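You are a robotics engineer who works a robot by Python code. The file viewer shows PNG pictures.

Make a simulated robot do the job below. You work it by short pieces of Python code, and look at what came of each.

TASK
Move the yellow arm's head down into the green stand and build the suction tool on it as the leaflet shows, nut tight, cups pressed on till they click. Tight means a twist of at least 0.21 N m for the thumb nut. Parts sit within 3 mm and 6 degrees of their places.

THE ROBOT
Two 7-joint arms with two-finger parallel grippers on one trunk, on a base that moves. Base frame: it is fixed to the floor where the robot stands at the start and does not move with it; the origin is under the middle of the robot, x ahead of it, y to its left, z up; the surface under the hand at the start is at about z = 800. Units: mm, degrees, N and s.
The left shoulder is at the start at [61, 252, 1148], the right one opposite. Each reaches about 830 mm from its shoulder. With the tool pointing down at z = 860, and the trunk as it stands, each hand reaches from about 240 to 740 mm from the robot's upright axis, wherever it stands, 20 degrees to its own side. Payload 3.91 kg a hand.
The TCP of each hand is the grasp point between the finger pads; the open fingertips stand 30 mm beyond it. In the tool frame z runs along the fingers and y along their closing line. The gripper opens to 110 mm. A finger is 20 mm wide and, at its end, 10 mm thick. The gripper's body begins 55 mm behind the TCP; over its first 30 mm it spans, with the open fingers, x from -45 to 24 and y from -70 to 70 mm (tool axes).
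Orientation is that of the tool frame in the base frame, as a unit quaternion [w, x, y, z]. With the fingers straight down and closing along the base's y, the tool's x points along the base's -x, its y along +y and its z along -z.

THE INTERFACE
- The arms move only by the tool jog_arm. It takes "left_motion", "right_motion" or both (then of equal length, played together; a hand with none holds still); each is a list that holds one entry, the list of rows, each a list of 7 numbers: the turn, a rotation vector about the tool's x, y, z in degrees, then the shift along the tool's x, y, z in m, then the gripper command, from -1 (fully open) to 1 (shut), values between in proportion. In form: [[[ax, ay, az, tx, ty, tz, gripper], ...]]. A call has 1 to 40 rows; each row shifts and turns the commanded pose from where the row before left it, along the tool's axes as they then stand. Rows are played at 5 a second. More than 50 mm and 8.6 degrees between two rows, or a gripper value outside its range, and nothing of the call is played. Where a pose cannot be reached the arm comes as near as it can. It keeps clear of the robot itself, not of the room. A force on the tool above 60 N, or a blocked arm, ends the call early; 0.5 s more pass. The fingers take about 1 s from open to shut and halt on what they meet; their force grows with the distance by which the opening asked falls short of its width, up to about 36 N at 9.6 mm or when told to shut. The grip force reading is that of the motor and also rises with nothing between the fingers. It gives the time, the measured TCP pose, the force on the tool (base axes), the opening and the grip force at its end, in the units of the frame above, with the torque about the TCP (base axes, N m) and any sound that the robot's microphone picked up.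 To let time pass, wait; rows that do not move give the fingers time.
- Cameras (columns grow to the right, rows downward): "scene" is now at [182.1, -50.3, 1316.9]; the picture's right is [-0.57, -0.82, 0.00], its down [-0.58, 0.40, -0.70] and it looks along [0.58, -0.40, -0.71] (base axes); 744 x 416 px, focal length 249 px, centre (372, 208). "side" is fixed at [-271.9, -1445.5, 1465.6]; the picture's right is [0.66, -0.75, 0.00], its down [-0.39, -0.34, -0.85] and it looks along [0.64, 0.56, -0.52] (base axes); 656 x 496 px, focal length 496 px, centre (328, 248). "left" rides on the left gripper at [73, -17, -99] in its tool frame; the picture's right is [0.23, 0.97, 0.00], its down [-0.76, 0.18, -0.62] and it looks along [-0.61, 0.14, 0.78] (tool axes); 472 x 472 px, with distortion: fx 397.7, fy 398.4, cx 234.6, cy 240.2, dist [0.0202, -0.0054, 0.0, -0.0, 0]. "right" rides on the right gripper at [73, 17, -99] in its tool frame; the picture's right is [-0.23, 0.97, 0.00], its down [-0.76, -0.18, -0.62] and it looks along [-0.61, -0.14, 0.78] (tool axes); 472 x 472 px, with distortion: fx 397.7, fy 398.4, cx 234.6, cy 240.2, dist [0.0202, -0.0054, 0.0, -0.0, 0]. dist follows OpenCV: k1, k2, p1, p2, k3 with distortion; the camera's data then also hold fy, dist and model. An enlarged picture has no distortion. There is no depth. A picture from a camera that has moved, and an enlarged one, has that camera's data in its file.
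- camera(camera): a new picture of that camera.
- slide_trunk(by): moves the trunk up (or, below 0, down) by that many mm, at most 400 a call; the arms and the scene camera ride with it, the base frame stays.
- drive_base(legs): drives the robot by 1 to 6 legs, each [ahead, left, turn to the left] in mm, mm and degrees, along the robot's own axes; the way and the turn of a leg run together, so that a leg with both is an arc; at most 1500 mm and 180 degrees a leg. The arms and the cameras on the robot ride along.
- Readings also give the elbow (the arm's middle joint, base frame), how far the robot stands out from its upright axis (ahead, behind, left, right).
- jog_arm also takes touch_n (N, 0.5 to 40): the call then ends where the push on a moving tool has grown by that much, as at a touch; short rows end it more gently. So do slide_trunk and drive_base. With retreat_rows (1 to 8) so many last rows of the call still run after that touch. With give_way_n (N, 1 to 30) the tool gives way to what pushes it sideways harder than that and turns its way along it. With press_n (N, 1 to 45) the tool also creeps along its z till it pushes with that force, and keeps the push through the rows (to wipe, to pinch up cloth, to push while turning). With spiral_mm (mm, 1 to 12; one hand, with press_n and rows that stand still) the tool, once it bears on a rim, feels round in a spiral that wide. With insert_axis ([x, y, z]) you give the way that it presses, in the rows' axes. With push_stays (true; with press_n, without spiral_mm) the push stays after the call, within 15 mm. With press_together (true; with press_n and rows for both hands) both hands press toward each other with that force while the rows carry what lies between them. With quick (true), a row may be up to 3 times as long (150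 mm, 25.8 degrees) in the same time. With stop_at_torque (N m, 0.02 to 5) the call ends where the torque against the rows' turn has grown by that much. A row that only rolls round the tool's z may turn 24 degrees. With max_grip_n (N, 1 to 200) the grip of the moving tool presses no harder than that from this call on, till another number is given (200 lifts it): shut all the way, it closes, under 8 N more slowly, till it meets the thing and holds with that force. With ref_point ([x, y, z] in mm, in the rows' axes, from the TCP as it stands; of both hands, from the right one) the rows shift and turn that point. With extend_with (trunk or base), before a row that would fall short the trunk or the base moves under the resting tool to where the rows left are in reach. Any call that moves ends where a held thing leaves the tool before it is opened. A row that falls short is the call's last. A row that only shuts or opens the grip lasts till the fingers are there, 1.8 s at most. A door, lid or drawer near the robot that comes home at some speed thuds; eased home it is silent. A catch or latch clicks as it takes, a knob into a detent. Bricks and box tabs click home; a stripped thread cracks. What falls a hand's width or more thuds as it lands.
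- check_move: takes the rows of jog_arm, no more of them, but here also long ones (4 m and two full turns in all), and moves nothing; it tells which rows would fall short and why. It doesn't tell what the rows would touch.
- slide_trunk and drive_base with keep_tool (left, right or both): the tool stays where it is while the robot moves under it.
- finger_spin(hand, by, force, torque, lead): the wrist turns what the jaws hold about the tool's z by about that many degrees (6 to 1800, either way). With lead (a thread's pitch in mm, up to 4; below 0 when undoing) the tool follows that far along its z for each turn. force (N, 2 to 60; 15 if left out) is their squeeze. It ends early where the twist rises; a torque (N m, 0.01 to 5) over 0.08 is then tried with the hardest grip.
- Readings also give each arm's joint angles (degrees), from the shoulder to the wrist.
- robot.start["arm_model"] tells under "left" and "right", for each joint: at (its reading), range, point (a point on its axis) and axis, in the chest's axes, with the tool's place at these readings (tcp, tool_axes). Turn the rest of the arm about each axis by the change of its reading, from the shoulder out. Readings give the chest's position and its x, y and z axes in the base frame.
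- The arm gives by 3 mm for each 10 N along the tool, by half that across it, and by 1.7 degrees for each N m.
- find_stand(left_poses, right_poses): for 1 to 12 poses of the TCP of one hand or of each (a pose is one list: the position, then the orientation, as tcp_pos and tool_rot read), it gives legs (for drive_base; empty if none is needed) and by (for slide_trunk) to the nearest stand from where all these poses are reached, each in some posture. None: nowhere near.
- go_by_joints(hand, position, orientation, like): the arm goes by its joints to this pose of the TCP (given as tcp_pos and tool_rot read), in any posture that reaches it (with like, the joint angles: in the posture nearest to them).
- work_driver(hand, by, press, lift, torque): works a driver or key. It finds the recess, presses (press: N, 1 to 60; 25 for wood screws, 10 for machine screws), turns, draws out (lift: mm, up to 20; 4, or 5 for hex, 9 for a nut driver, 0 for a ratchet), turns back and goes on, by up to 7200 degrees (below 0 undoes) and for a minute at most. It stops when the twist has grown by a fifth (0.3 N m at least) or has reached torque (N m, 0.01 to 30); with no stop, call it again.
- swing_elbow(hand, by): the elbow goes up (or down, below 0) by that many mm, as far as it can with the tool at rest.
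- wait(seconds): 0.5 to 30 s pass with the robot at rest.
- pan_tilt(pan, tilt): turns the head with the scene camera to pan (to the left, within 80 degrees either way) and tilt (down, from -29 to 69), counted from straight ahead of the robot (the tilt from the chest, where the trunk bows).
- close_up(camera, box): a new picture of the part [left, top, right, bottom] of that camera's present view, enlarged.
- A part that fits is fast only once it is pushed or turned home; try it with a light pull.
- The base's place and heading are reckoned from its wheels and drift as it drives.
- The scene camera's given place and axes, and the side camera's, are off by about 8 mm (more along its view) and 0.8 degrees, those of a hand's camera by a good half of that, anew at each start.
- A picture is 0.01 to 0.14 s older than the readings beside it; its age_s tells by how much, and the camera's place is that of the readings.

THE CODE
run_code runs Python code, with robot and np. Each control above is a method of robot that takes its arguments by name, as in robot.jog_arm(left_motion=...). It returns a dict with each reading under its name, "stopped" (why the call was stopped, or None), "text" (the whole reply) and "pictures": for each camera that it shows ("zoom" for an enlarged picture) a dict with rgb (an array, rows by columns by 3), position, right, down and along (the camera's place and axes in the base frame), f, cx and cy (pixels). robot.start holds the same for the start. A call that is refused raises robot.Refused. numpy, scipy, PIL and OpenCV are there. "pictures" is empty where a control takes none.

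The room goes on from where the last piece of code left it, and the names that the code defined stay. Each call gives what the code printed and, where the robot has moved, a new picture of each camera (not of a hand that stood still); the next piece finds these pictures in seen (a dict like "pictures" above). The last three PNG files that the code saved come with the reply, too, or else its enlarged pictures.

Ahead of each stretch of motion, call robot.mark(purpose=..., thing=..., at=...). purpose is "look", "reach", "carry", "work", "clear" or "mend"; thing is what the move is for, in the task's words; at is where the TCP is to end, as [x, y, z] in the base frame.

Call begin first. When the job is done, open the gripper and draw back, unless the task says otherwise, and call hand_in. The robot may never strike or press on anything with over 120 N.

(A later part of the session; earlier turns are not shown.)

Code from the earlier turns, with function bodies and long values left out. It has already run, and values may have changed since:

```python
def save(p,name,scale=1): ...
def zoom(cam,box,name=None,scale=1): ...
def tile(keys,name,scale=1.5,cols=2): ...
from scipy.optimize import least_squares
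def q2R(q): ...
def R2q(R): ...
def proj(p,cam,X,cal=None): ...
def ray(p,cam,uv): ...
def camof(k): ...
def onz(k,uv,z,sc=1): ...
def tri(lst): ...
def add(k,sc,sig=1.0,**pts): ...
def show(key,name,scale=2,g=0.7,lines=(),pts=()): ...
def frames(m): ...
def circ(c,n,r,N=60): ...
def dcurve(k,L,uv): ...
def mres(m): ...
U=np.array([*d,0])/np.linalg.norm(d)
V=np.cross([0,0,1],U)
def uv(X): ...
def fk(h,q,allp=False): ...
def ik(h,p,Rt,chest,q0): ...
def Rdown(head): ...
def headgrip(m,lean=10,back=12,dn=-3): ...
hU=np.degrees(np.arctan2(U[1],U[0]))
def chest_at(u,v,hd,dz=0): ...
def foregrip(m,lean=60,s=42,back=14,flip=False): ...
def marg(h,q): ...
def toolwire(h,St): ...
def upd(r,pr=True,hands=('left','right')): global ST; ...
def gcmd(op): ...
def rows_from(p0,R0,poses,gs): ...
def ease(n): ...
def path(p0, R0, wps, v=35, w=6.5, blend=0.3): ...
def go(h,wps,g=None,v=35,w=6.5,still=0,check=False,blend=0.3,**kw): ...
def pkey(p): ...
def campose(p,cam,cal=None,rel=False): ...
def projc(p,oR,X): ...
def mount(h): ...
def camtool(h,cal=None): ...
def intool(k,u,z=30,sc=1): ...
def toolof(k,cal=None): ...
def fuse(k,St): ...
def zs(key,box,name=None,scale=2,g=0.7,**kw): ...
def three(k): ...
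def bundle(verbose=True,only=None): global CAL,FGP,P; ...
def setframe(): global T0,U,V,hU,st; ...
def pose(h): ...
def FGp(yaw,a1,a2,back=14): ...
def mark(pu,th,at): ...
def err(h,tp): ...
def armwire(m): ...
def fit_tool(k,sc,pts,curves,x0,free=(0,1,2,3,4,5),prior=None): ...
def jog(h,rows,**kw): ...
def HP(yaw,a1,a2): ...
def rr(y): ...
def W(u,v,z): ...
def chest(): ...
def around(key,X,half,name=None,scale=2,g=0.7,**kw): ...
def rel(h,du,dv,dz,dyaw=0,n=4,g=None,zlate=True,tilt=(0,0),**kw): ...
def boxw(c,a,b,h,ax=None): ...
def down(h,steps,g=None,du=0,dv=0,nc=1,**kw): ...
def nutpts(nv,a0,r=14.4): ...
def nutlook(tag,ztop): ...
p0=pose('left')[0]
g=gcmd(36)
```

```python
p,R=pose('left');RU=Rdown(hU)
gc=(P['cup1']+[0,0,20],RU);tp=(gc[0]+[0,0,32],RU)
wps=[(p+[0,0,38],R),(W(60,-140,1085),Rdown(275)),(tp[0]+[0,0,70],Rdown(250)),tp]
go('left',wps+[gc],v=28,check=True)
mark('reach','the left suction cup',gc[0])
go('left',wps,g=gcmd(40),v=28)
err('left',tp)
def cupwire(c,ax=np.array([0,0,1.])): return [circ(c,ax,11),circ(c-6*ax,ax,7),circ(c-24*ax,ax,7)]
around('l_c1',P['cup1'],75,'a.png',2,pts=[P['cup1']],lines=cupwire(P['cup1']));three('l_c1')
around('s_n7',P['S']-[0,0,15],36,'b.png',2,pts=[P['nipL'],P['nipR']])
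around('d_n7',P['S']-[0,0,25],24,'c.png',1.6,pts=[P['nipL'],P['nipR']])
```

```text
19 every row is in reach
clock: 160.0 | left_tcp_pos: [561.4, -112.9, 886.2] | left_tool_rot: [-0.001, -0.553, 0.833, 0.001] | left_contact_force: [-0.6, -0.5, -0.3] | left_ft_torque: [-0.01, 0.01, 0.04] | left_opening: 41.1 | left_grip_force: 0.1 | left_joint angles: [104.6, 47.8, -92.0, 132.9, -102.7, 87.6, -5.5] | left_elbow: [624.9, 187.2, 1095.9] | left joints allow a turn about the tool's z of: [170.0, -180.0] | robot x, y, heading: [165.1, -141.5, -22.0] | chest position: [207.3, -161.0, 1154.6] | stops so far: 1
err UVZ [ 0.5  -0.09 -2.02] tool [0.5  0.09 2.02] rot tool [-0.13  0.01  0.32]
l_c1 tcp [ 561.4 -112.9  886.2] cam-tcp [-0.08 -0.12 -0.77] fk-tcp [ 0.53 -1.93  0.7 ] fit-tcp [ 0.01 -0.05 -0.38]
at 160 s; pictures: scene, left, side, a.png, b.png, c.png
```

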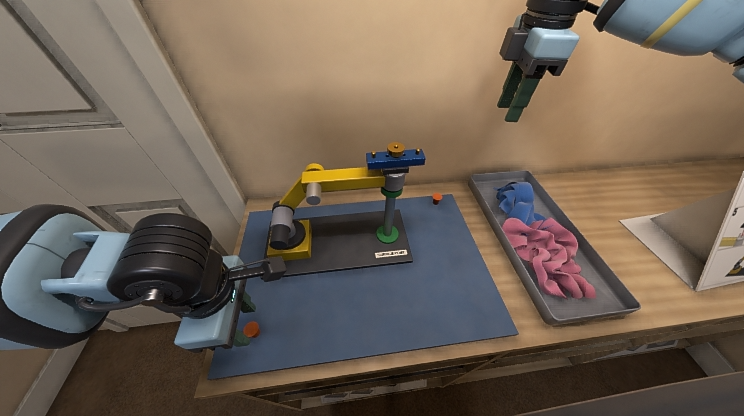

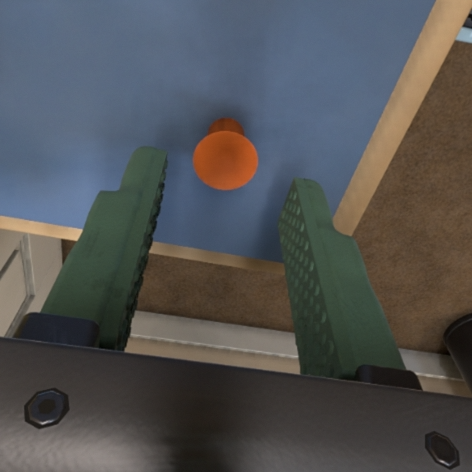

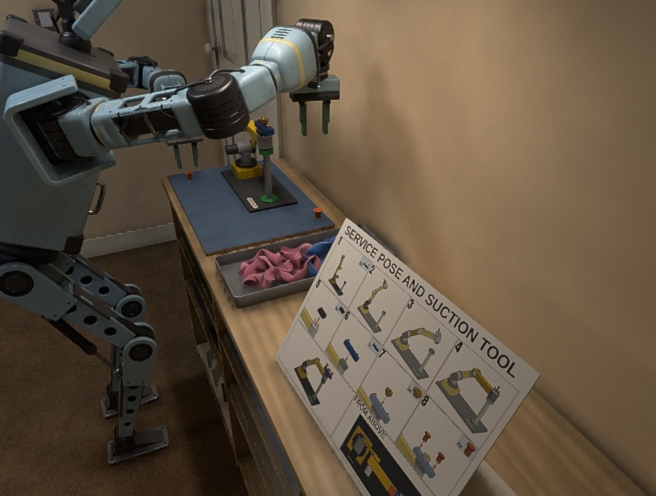

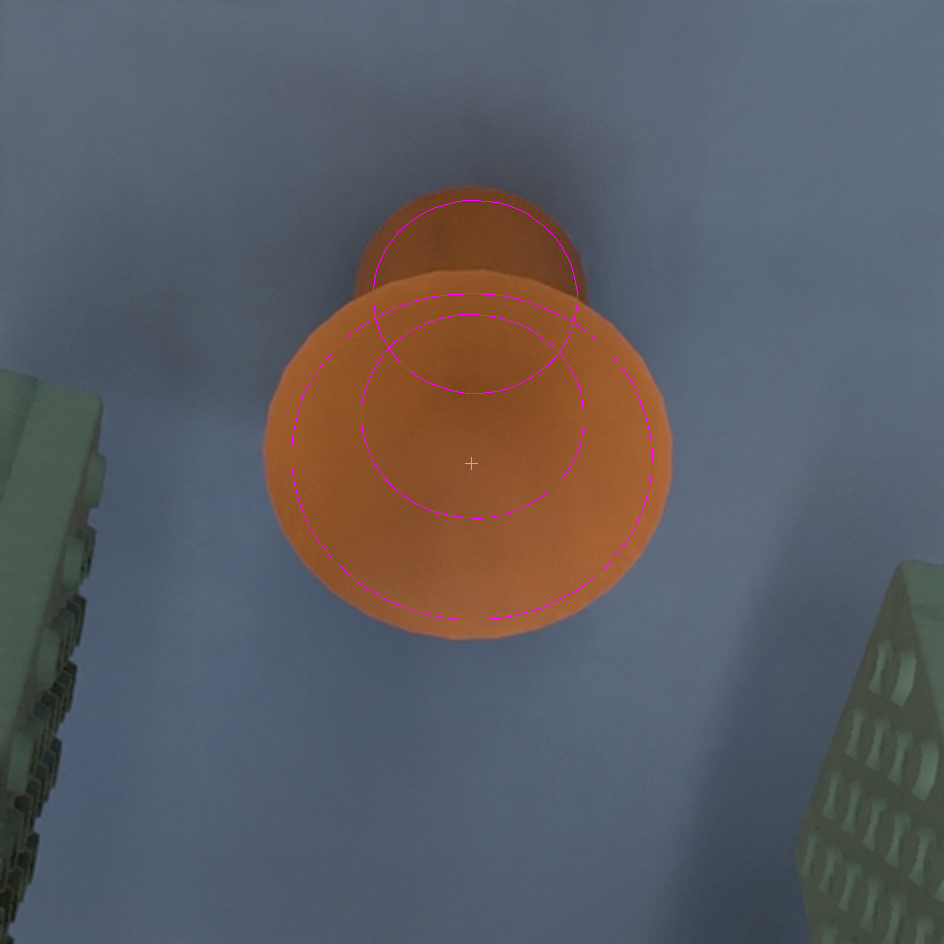

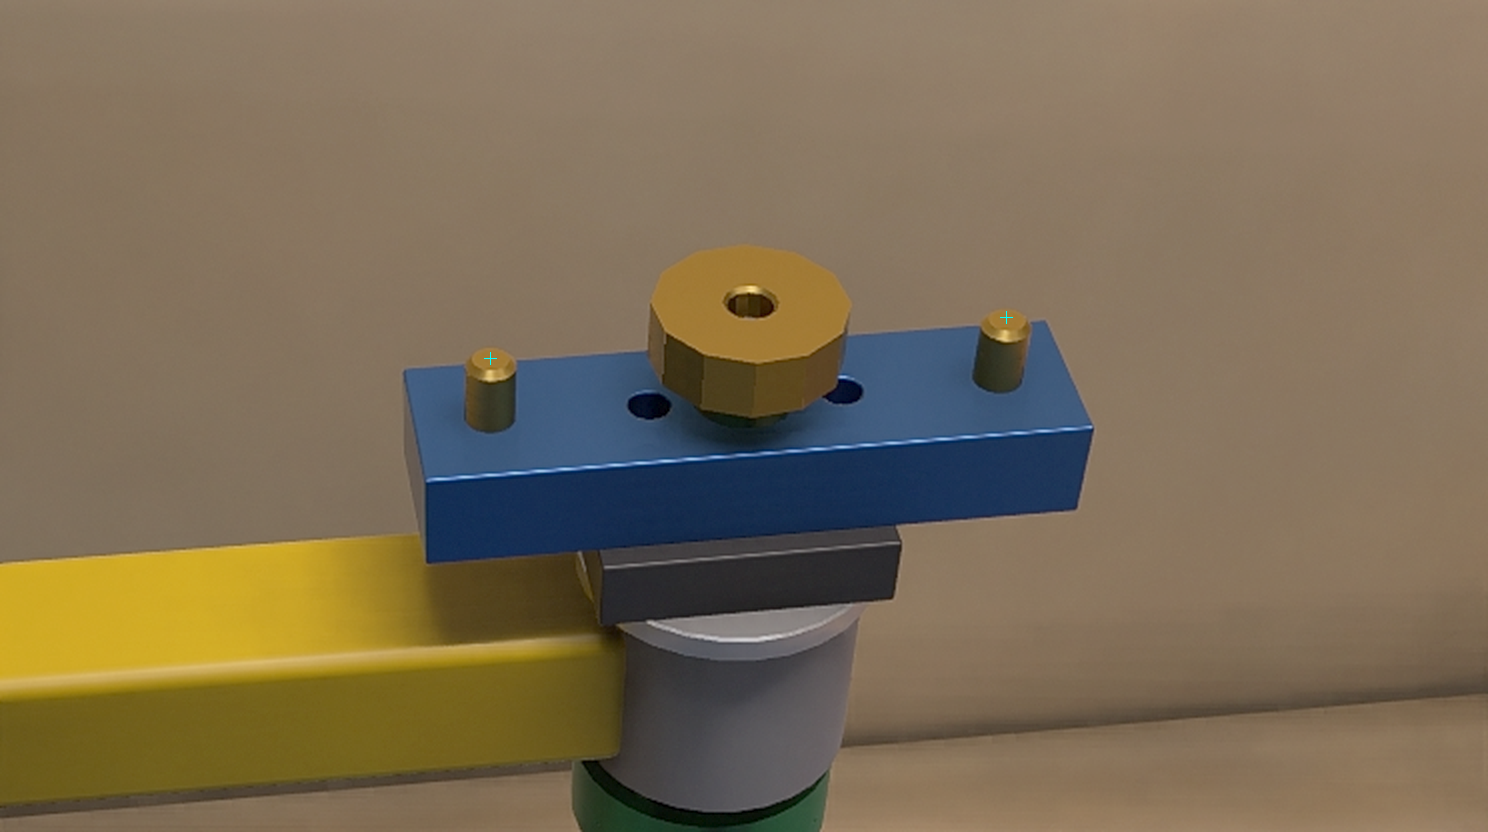

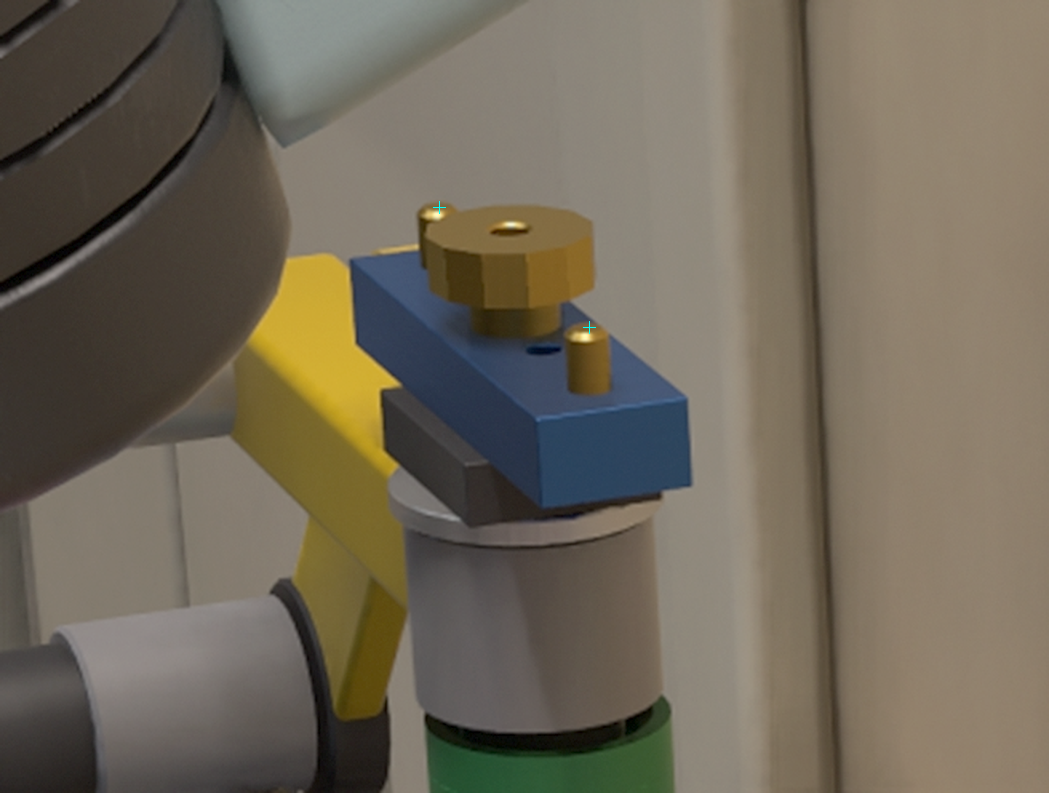

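```python
def cupfit(k,sc,rim,foot,x0,prior):
    return fit_tool(k,sc,[],[(circ([0,0,0],[0,0,1],12.5,200),rim),(circ([0,0,24],[0,0,1],8,200),foot)],x0,free=(0,1,2,3,4),prior=prior)
x=cupfit('l_c1',2,[(263,452),(672,455),(467,269),(468,639),(354,299),(586,303),(330,591),(610,588)],[(470,186),(357,280),(585,283),(395,214),(545,212)],[0,0,50,0,0,0],[9,9,1,.3,.3,1])
p,R=pose('left');c=p+R@x[:3];print(c,P['cup1'])
assert np.linalg.norm(c-P['cup1'])<2.5
NL=tri([('s_n7',2,(490,358)),('d_n7',1.6,(437,207))])[0];NR=tri([('s_n7',2,(1005.5,320)),('d_n7',1.6,(586,328))])[0];print(uv(NL),uv(NR))
gc=(c+[0,0,20],RU)
go('left',[gc],v=9,g=gcmd(34))
r=jog('left',[[0,0,0,0,0,0,1]],max_grip_n=200)
zs('l_c2',[120,60,340,280],'a.png',2,0.6)
if 14<r['left_opening']<27:
    tp=(NL+[0,0,44+6],RU)
    wps=[(gc[0]+[0,0,110],RU),(W(85,-95,1112),RU),(tp[0]-8*U-8*V+[0,0,14],RU),tp]
    mark('carry','the left suction cup',NL+[0,0,34])
    go('left',wps,v=25)
    err('left',tp)
    zs('l_c3',[100,20,360,280],'a.png',2.5,0.6,pts=[NL,NR]);three('l_c3')
    around('s_c3',NL,30,'b.png',2,pts=[NL,NR])
    around('d_c3',NL+[0,0,5],20,'c.png',1.6,pts=[NL,NR])
```

```text
fit [-0.7  -0.38 50.35  0.07 -0.1   0.  ] res [-0.1  0.1 -0.1 -0.2 -0.1  0.5  0.4 -0.1  0.3 -0.4 -0.9 -0.4  0.  -0.1 -0.   0.4  0.2 -0.3  0. ]
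[ 561.87 -112.42  835.46] [ 561.63 -112.53  835.83]
[ 181.22   -2.2  1059.11] [ 255.05   -2.02 1059.08]
clock: 161.2 | left_tcp_pos: [561.3, -112.6, 857.4] | left_tool_rot: [-0.001, -0.557, 0.831, 0.001] | left_contact_force: [0.1, -0.4, -0.5] | left_ft_torque: [0.0, 0.02, 0.0] | left_opening: 34.2 | left_grip_force: 0.2 | left_joint angles: [101.2, 47.6, -94.0, 131.2, -107.3, 85.5, -5.9] | left_elbow: [622.0, 191.2, 1081.9] | left joints allow a turn about the tool's z of: [170.0, -180.0] | robot x, y, heading: [165.1, -141.5, -22.0] | chest position: [207.2, -161.0, 1154.6] | stops so far: 1
clock: 161.7 | left_tcp_pos: [561.2, -112.5, 857.3] | left_tool_rot: [-0.001, -0.557, 0.831, 0.0] | left_contact_force: [0.5, -0.1, -0.7] | left_mean force: [0.11, 0.15, 0.07] | left_ft_torque: [0.0, 0.01, 0.05] | left_opening: 22.6 | left_grip_force: 35.5 | left_joint angles: [101.2, 47.6, -94.0, 131.3, -107.3, 85.5, -5.9] | left_elbow: [622.0, 191.2, 1081.9] | left joints allow a turn about the tool's z of: [170.0, -180.0] | robot x, y, heading: [165.1, -141.5, -22.0] | chest position: [207.2, -161.0, 1154.6] | stops so far: 1
clock: 166.0 | left_tcp_pos: [632.9, -397.2, 1110.7] | left_tool_rot: [0.002, -0.556, 0.831, -0.002] | left_contact_force: [-0.1, 0.3, 0.0] | left_ft_torque: [-0.03, -0.02, -0.01] | left_opening: 22.4 | left_grip_force: 36.1 | left_joint angles: [132.3, -3.8, -86.5, 60.6, -77.0, 99.9, -24.6] | left_elbow: [589.5, -98.3, 1240.1] | left joints allow a turn about the tool's z of: [140.0, -200.0] | robot x, y, heading: [165.1, -141.5, -22.0] | chest position: [207.2, -160.9, 1154.9] | stops so far: 1
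err UVZ [-0.15  0.21  1.91] tool [-0.15 -0.21 -1.91] rot tool [ 0.33 -0.11 -0.1 ]
l_c3 tcp [ 632.9 -397.2 1110.7] cam-tcp [-0.51  0.06  0.64] fk-tcp [-0.25 -2.76  0.04] fit-tcp [-0.21  0.06  0.35]
at 166 s; pictures: scene, left, side, a.png, b.png, c.png
```

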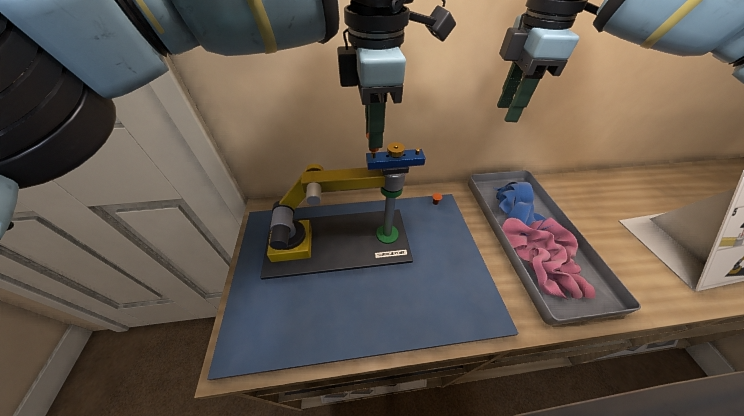

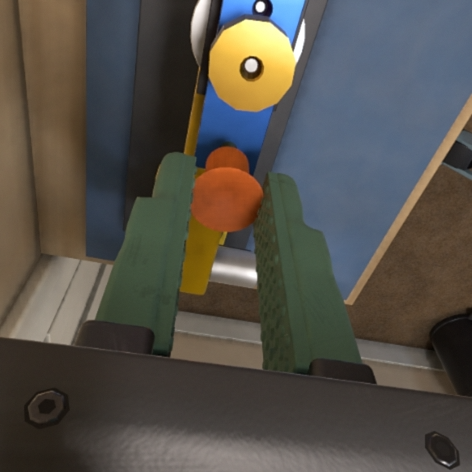

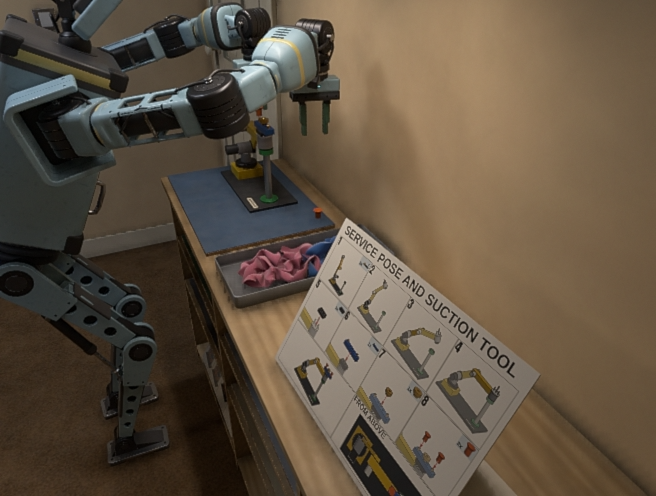

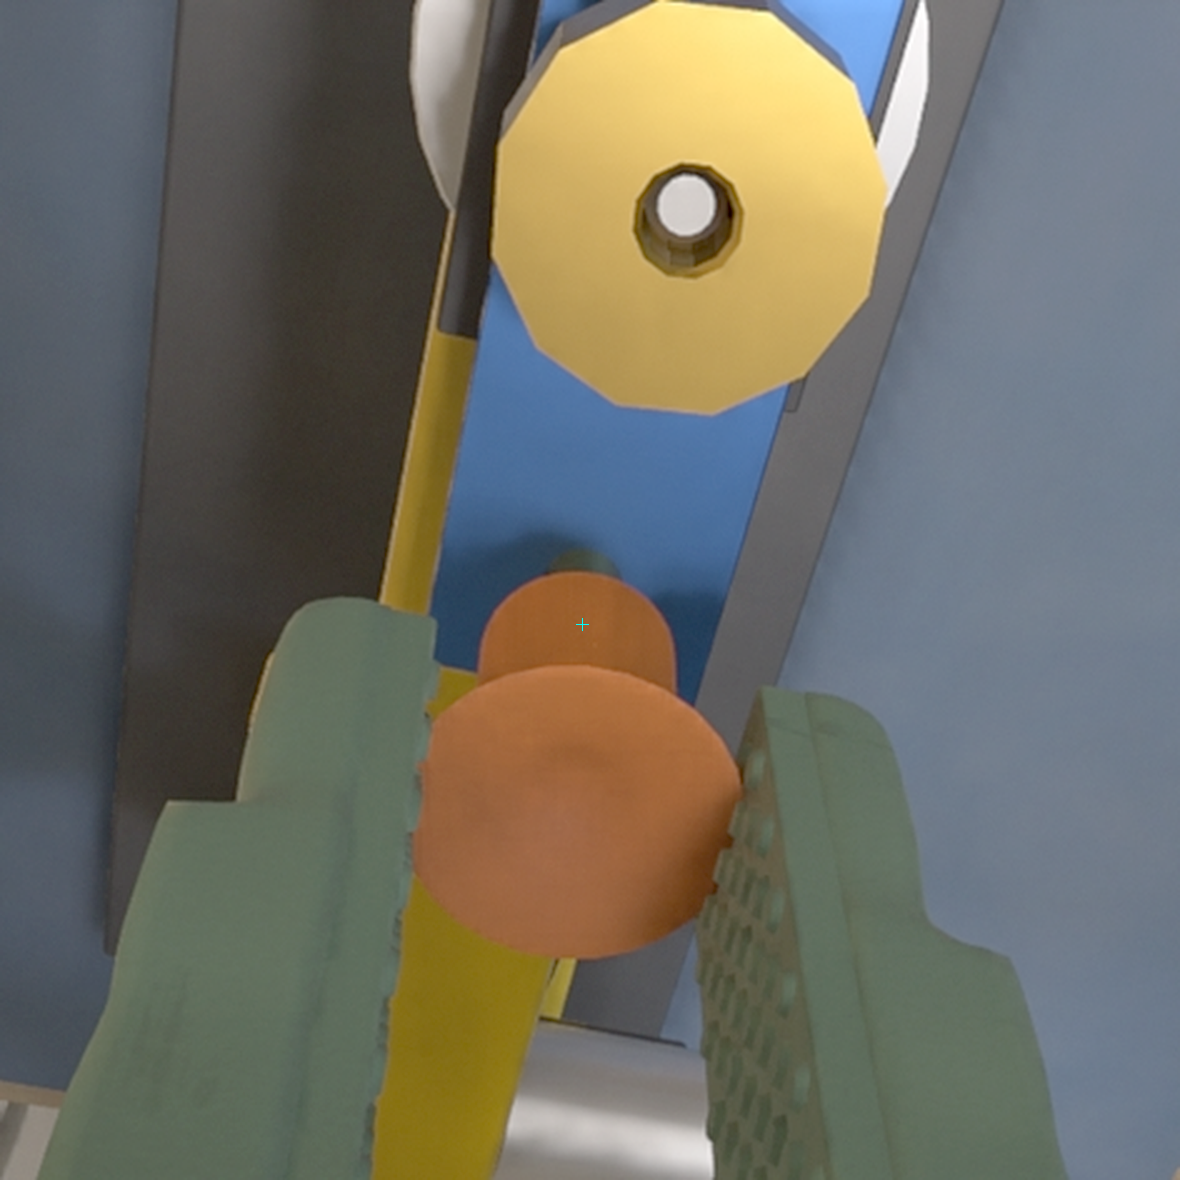

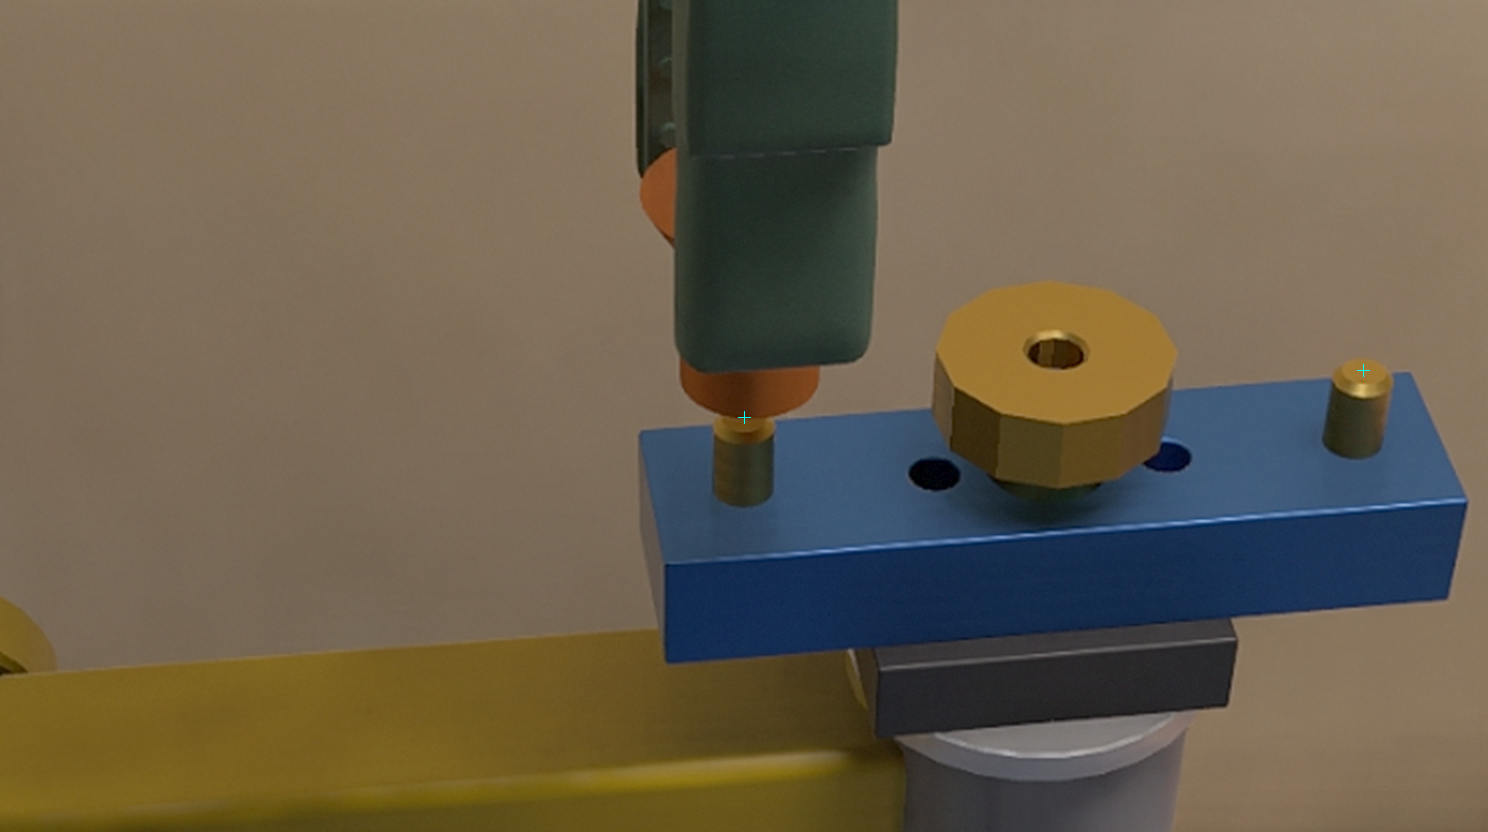

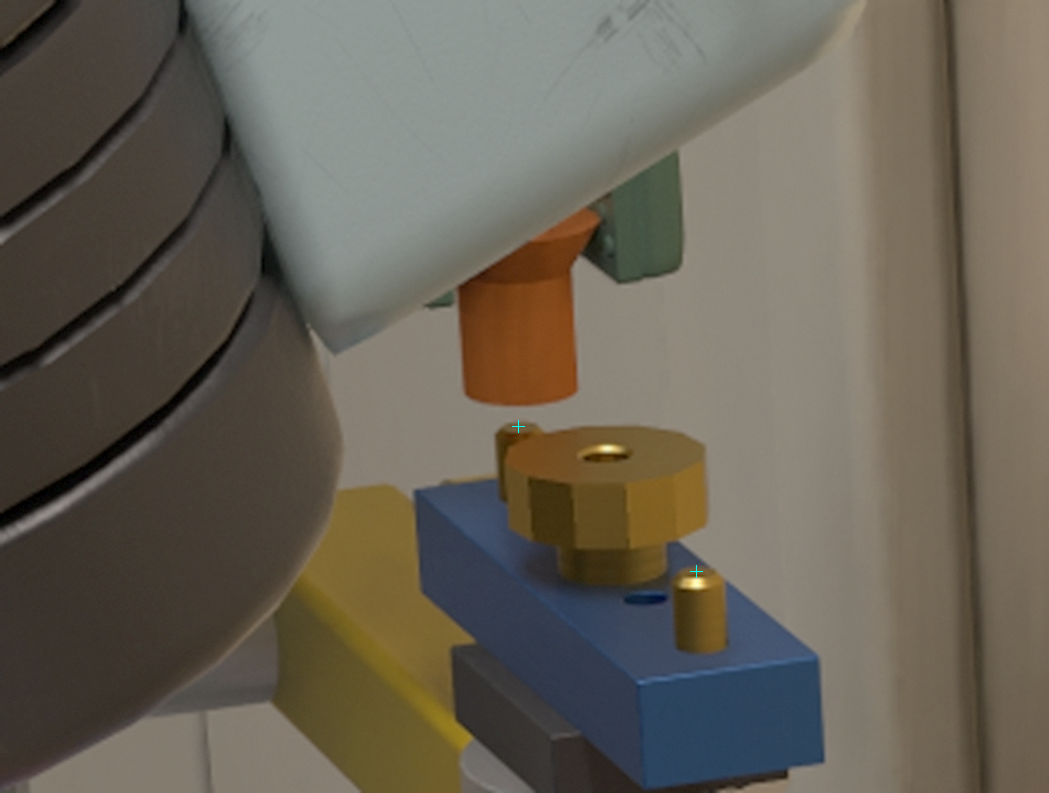

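```python
def footfit(obs,x0,r=8):
    def rr(y): return [dcurve(k,circ(y,[0,0,1],r,200),np.array(u)/sc) for k,sc,us in obs for u in us]
    s=least_squares(rr,x0);print(s.fun.round(1));return s.x
f=footfit([('s_c3',2,[(680,376),(819,377),(750,417),(700,405),(800,404)]),('d_c3',1.6,[(464,391),(578,388),(521,405)])],NL+[0,0,5])
print('foot-nipple',uv(f)-uv(NL))
x=cupfit('l_c3',2.5,[(575,665),(476,688),(678,695),(741,790),(580,959),(470,930),(690,920),(415,870)],[(578,571),(478,675),(677,672),(510,597),(648,597)],[0,0,21,0,0,0],[9,9,1,2,2,1])
```

```text
[ 0.1 -0.1  0.1 -0.2  0.3  0.1  0.2 -0.2]
foot-nipple [0.58 0.53 5.46]
fit [ 0.21  0.02 21.36 -0.57 -0.09  0.  ] res [-0.2 -0.3  0.5 -1.   0.1  0.1 -0.4 -0.7  0.2  1.7  1.1 -0.5  0.7  0.   0.   0.4 -0.3 -0.   0. ]
at 166 s; pictures: none, as the robot has not moved
```

```python
pc0=pose('left')[0]
r=down('left',[1,2,1.5,1.5,1.5,1.5,1.5,1.5,1,1,1,1,1,1],du=-0.55,dv=-0.45,touch_n=5)
def cuplook(tag,N,h):
    c=N-[0,0,10];L=[circ(c,[0,0,1],8),circ(c+[0,0,24],[0,0,1],12.5)]
    zs(h[0]+'_'+tag,[100,20,360,280],'a.png',1.6,0.6)
    around('s_'+tag,N,30,'b.png',2,pts=[NL,NR],lines=L[:1])
    around('d_'+tag,N+[0,0,5],20,'c.png',1.6,pts=[NL,NR],lines=L)
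cuplook('c4',NL,'left')
```

```text
clock: 169.1 | left_tcp_pos: [632.9, -397.5, 1094.9] | left_tool_rot: [0.003, -0.556, 0.831, -0.004] | left_contact_force: [-0.7, 0.6, -0.5] | left_ft_torque: [-0.08, -0.07, -0.01] | left_opening: 22.4 | left_grip_force: 36.0 | left_joint angles: [131.0, -2.9, -87.2, 62.9, -77.9, 98.3, -23.5] | left_elbow: [592.1, -95.0, 1231.5] | left joints allow a turn about the tool's z of: [140.0, -200.0] | robot x, y, heading: [165.1, -141.5, -22.0] | chest position: [207.0, -160.9, 1154.8] | heard: snap | stops so far: 1 | stopped in row 13 (left hand): the force on the tool changed by as much as was asked; the commanded pose now lies on the row's line, as far along as the tool got
went down 15.691082341711535 of 18.0
at 169 s; pictures: scene, left, side, a.png, b.png, c.png
```

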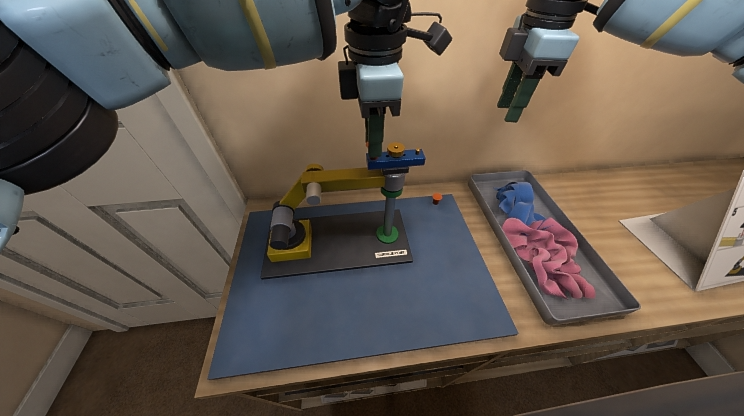

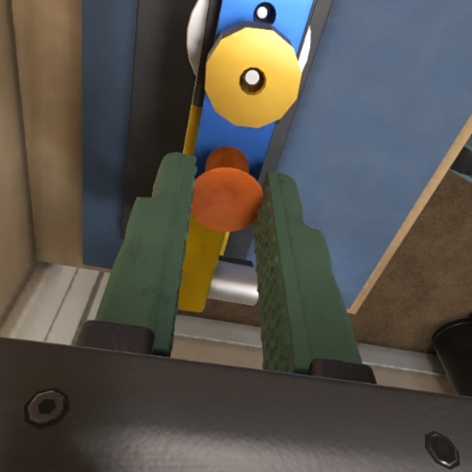

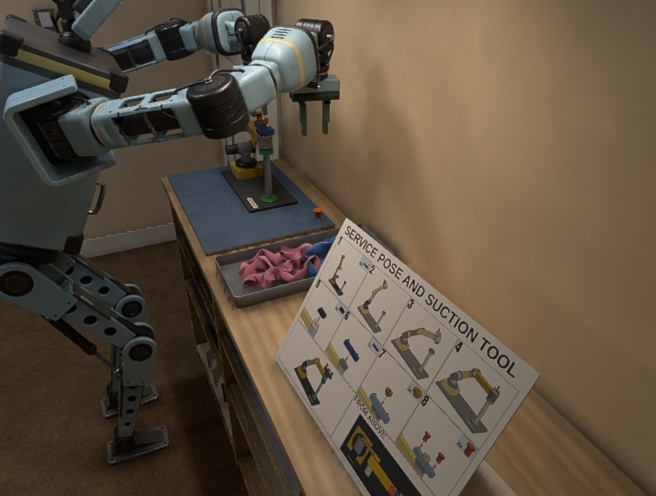

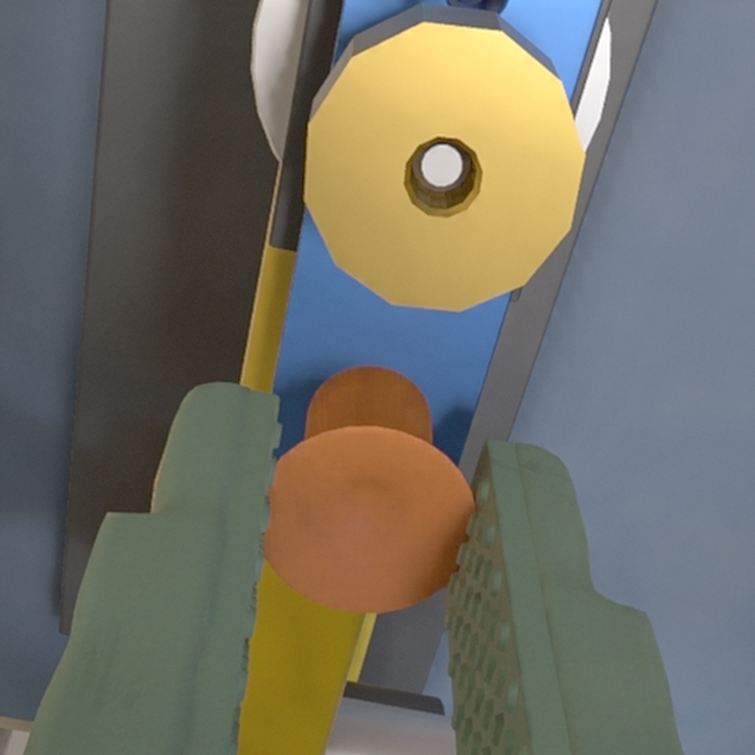

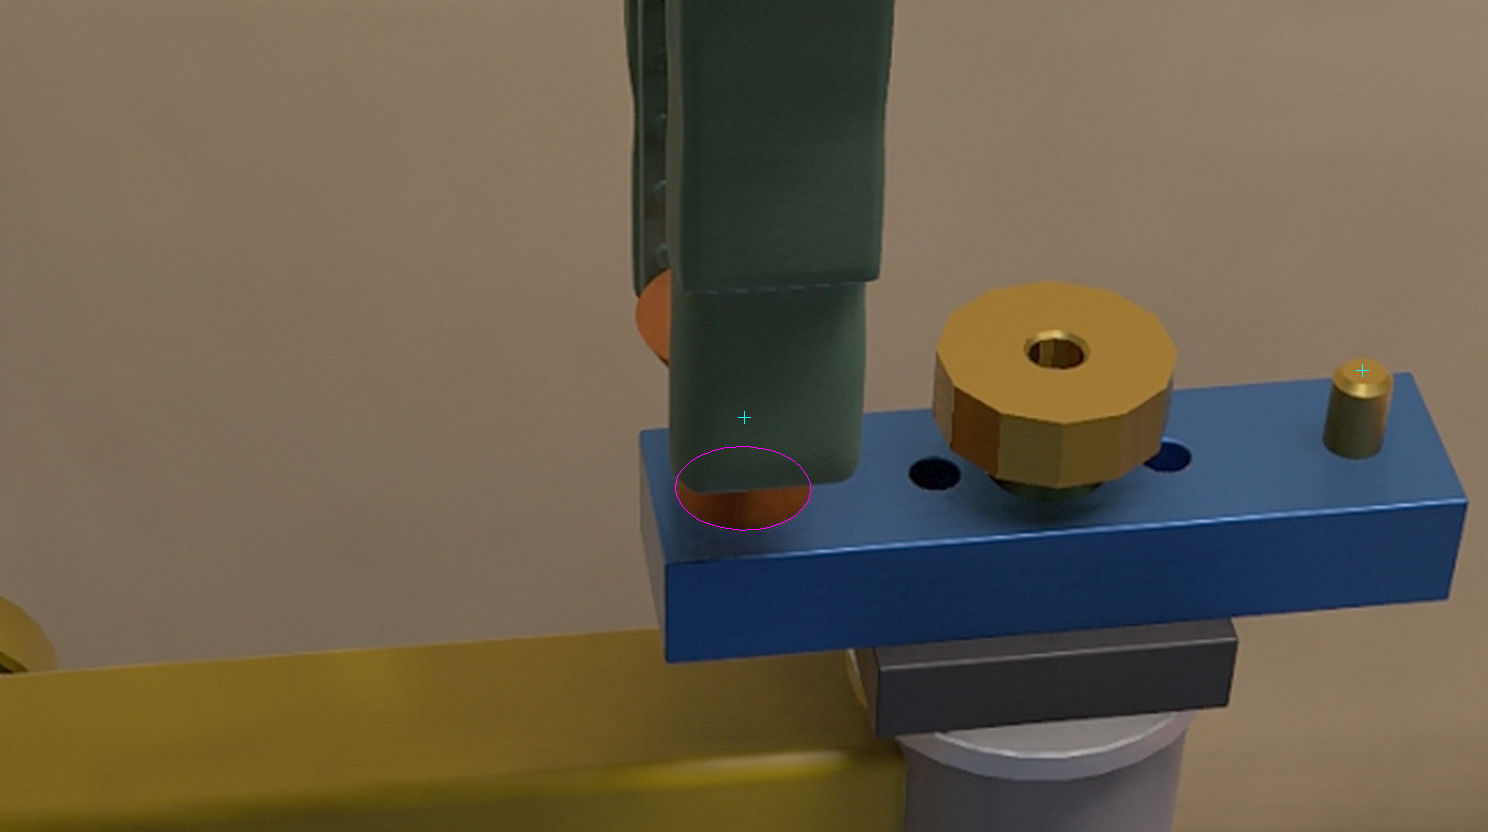

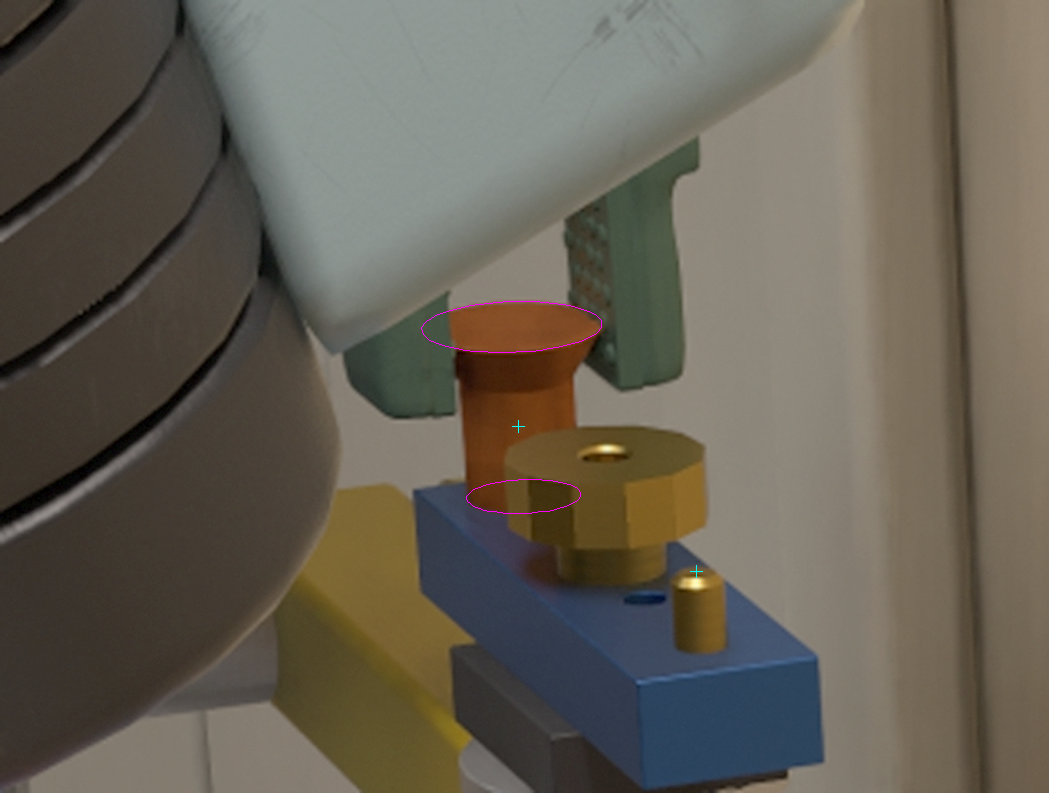

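```python
mark('work','the left suction cup',pose('left')[0])
r=jog('left',[[0,0,0,0,0,-0.0006,1]]*2+[[0,0,0,0,0,0,1]]*3)
cuplook('c5',NL,'left')
```

```text
clock: 170.2 | left_tcp_pos: [632.9, -397.4, 1094.9] | left_tool_rot: [0.003, -0.555, 0.832, -0.004] | left_contact_force: [0.4, -3.0, -2.5] | left_mean force: [0.31, -2.47, -2.33] | left_ft_torque: [-0.13, -0.23, -0.01] | left_opening: 22.4 | left_grip_force: 36.1 | left_joint angles: [131.0, -2.7, -87.2, 63.2, -77.9, 98.3, -23.4] | left_elbow: [594.9, -92.8, 1232.2] | left joints allow a turn about the tool's z of: [140.0, -200.0] | robot x, y, heading: [165.1, -141.5, -22.0] | chest position: [206.5, -160.0, 1154.1] | stops so far: 1
at 170 s; pictures: scene, side, a.png, b.png, c.png
```

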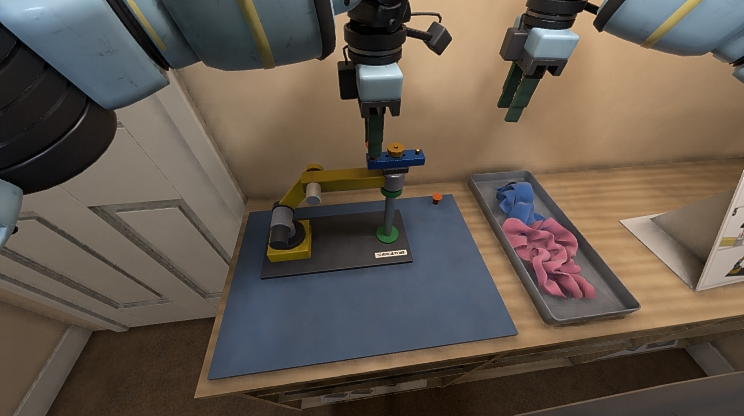

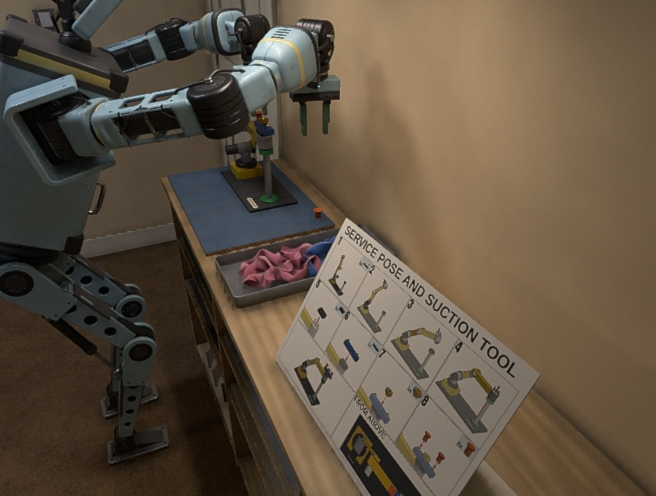

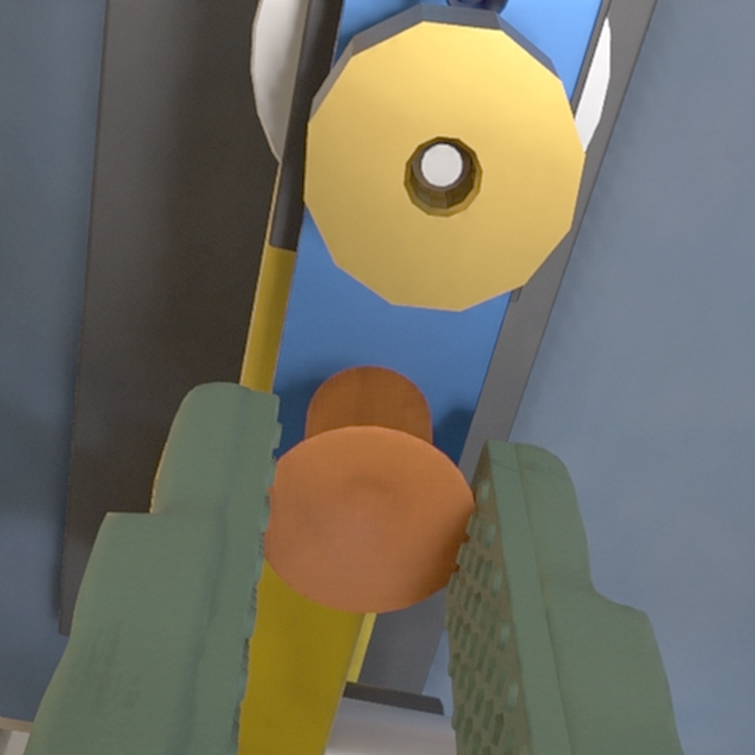

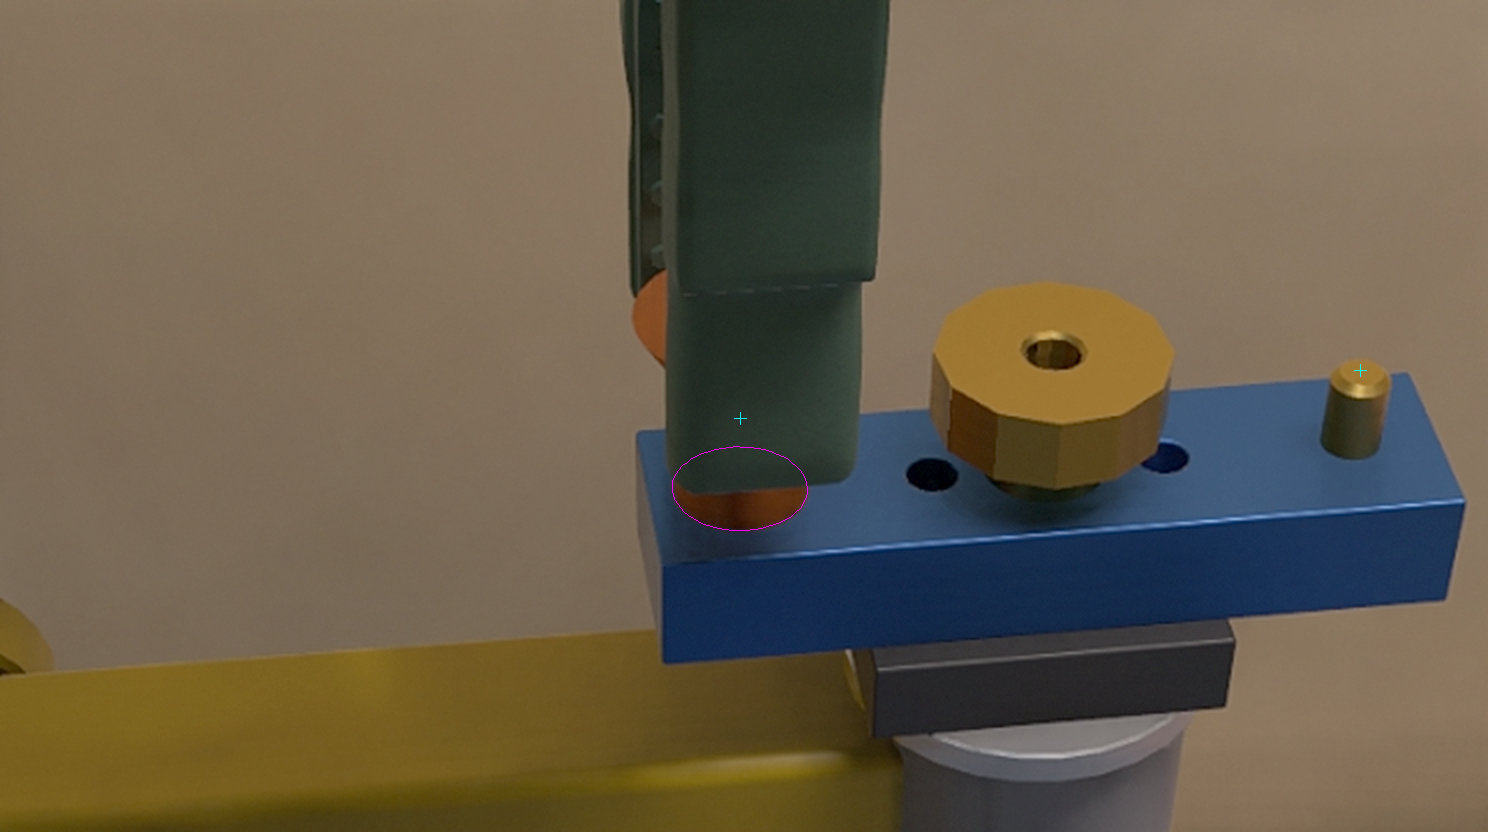

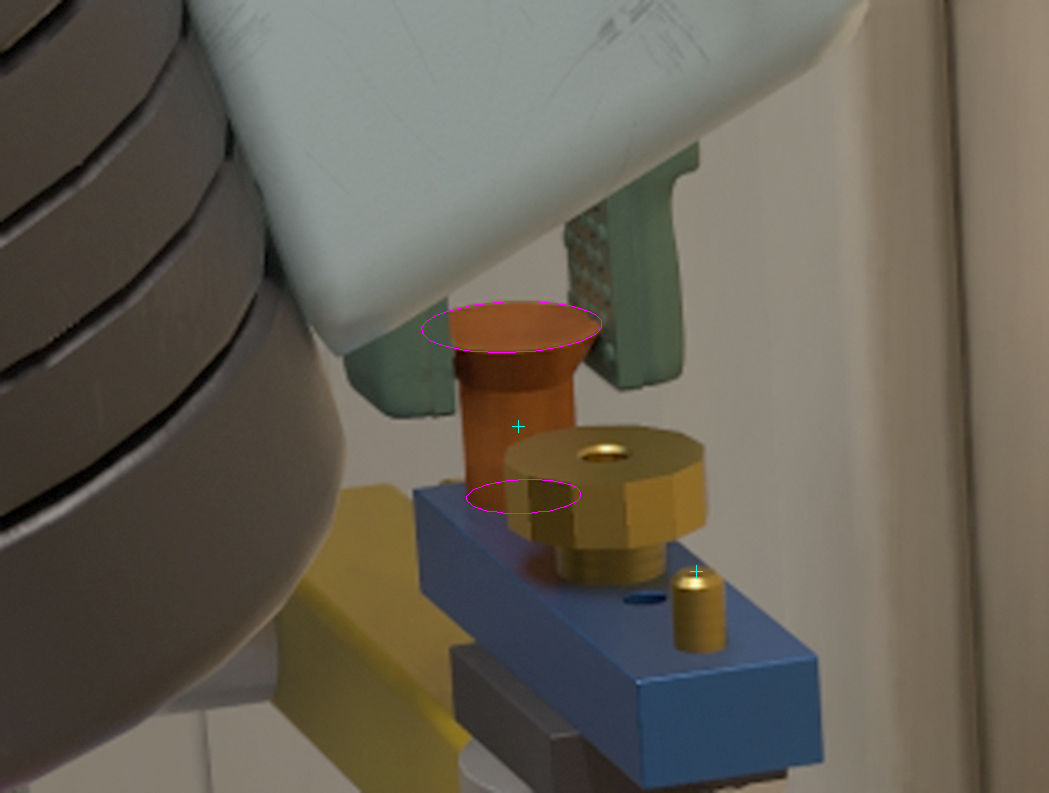

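```python
p,R=pose('left');wp=W(0,-150,1125)
mark('clear','the left suction cup',wp)
jog('left',[[0,0,0,0,0,0,gcmd(46)]])
go('left',[(p+[0,0,36],R),(wp,R)],v=26)
R2=Rdown(202);gc=(P['cup2']+[0,0,20],R2);tp=(gc[0]+[0,0,32],R2)
wps=[(W(372,86,1000),R2),tp]
go('right',wps+[gc],v=22,check=True)
mark('reach','the right suction cup',gc[0])
go('right',wps,v=22)
err('right',tp)
def cupwire(c,ax=np.array([0,0,1.])): return [circ(c,ax,12.5),circ(c-24*ax,ax,8)]
around('r_c1',P['cup2'],75,'a.png',2,pts=[P['cup2']]);three('r_c1')
around('s_c6',P['S']-[0,0,15],36,'b.png',2,pts=[NR])
```

```text
clock: 171.0 | left_tcp_pos: [632.2, -395.7, 1097.6] | left_tool_rot: [0.0, -0.555, 0.832, 0.0] | left_contact_force: [-0.9, 0.4, 0.0] | left_mean force: [0.31, -0.91, -0.71] | left_ft_torque: [0.02, 0.04, -0.01] | left_opening: 46.5 | left_grip_force: 0.1 | left_joint angles: [131.1, -2.9, -87.0, 62.6, -77.5, 98.8, -23.8] | left_elbow: [594.5, -94.5, 1233.0] | left joints allow a turn about the tool's z of: [140.0, -200.0] | robot x, y, heading: [165.1, -141.5, -22.0] | chest position: [206.4, -159.7, 1154.2] | stops so far: 1
clock: 173.7 | left_tcp_pos: [563.6, -171.5, 1124.0] | left_tool_rot: [0.002, -0.556, 0.831, -0.005] | left_contact_force: [0.7, -0.1, 0.2] | left_ft_torque: [-0.01, 0.0, 0.0] | left_opening: 46.5 | left_grip_force: 0.1 | left_joint angles: [134.6, 34.9, -79.2, 118.0, -66.6, 101.0, -3.8] | left_elbow: [631.5, 120.1, 1243.5] | left joints allow a turn about the tool's z of: [170.0, -190.0] | robot x, y, heading: [165.1, -141.5, -22.0] | chest position: [206.4, -159.5, 1154.1] | stops so far: 1
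13 every row is in reach
clock: 176.3 | right_tcp_pos: [650.1, -603.5, 888.6] | right_tool_rot: [0.0, -0.191, 0.982, 0.0] | right_contact_force: [-0.2, 0.0, -0.3] | right_ft_torque: [-0.01, 0.0, 0.04] | right_opening: 40.3 | right_grip_force: 0.0 | right_joint angles: [110.0, 32.2, -92.3, 68.5, 87.3, -83.2, -7.4] | right_elbow: [349.6, -649.5, 1114.9] | right joints allow a turn about the tool's z of: [180.0, -160.0] | robot x, y, heading: [165.1, -141.5, -22.0] | chest position: [206.0, -158.3, 1155.0] | stops so far: 1
err UVZ [0.4  1.11 0.25] tool [-0.51 -1.07 -0.25] rot tool [ 0.04 -0.   -0.1 ]
r_c1 tcp [ 650.1 -603.5  888.6] cam-tcp [-0.79  0.27 -1.28] fk-tcp [-0.78  1.51 -1.88] fit-tcp [-0.39  0.16 -0.63]
at 176 s; pictures: scene, right, left, side, a.png, b.png
```

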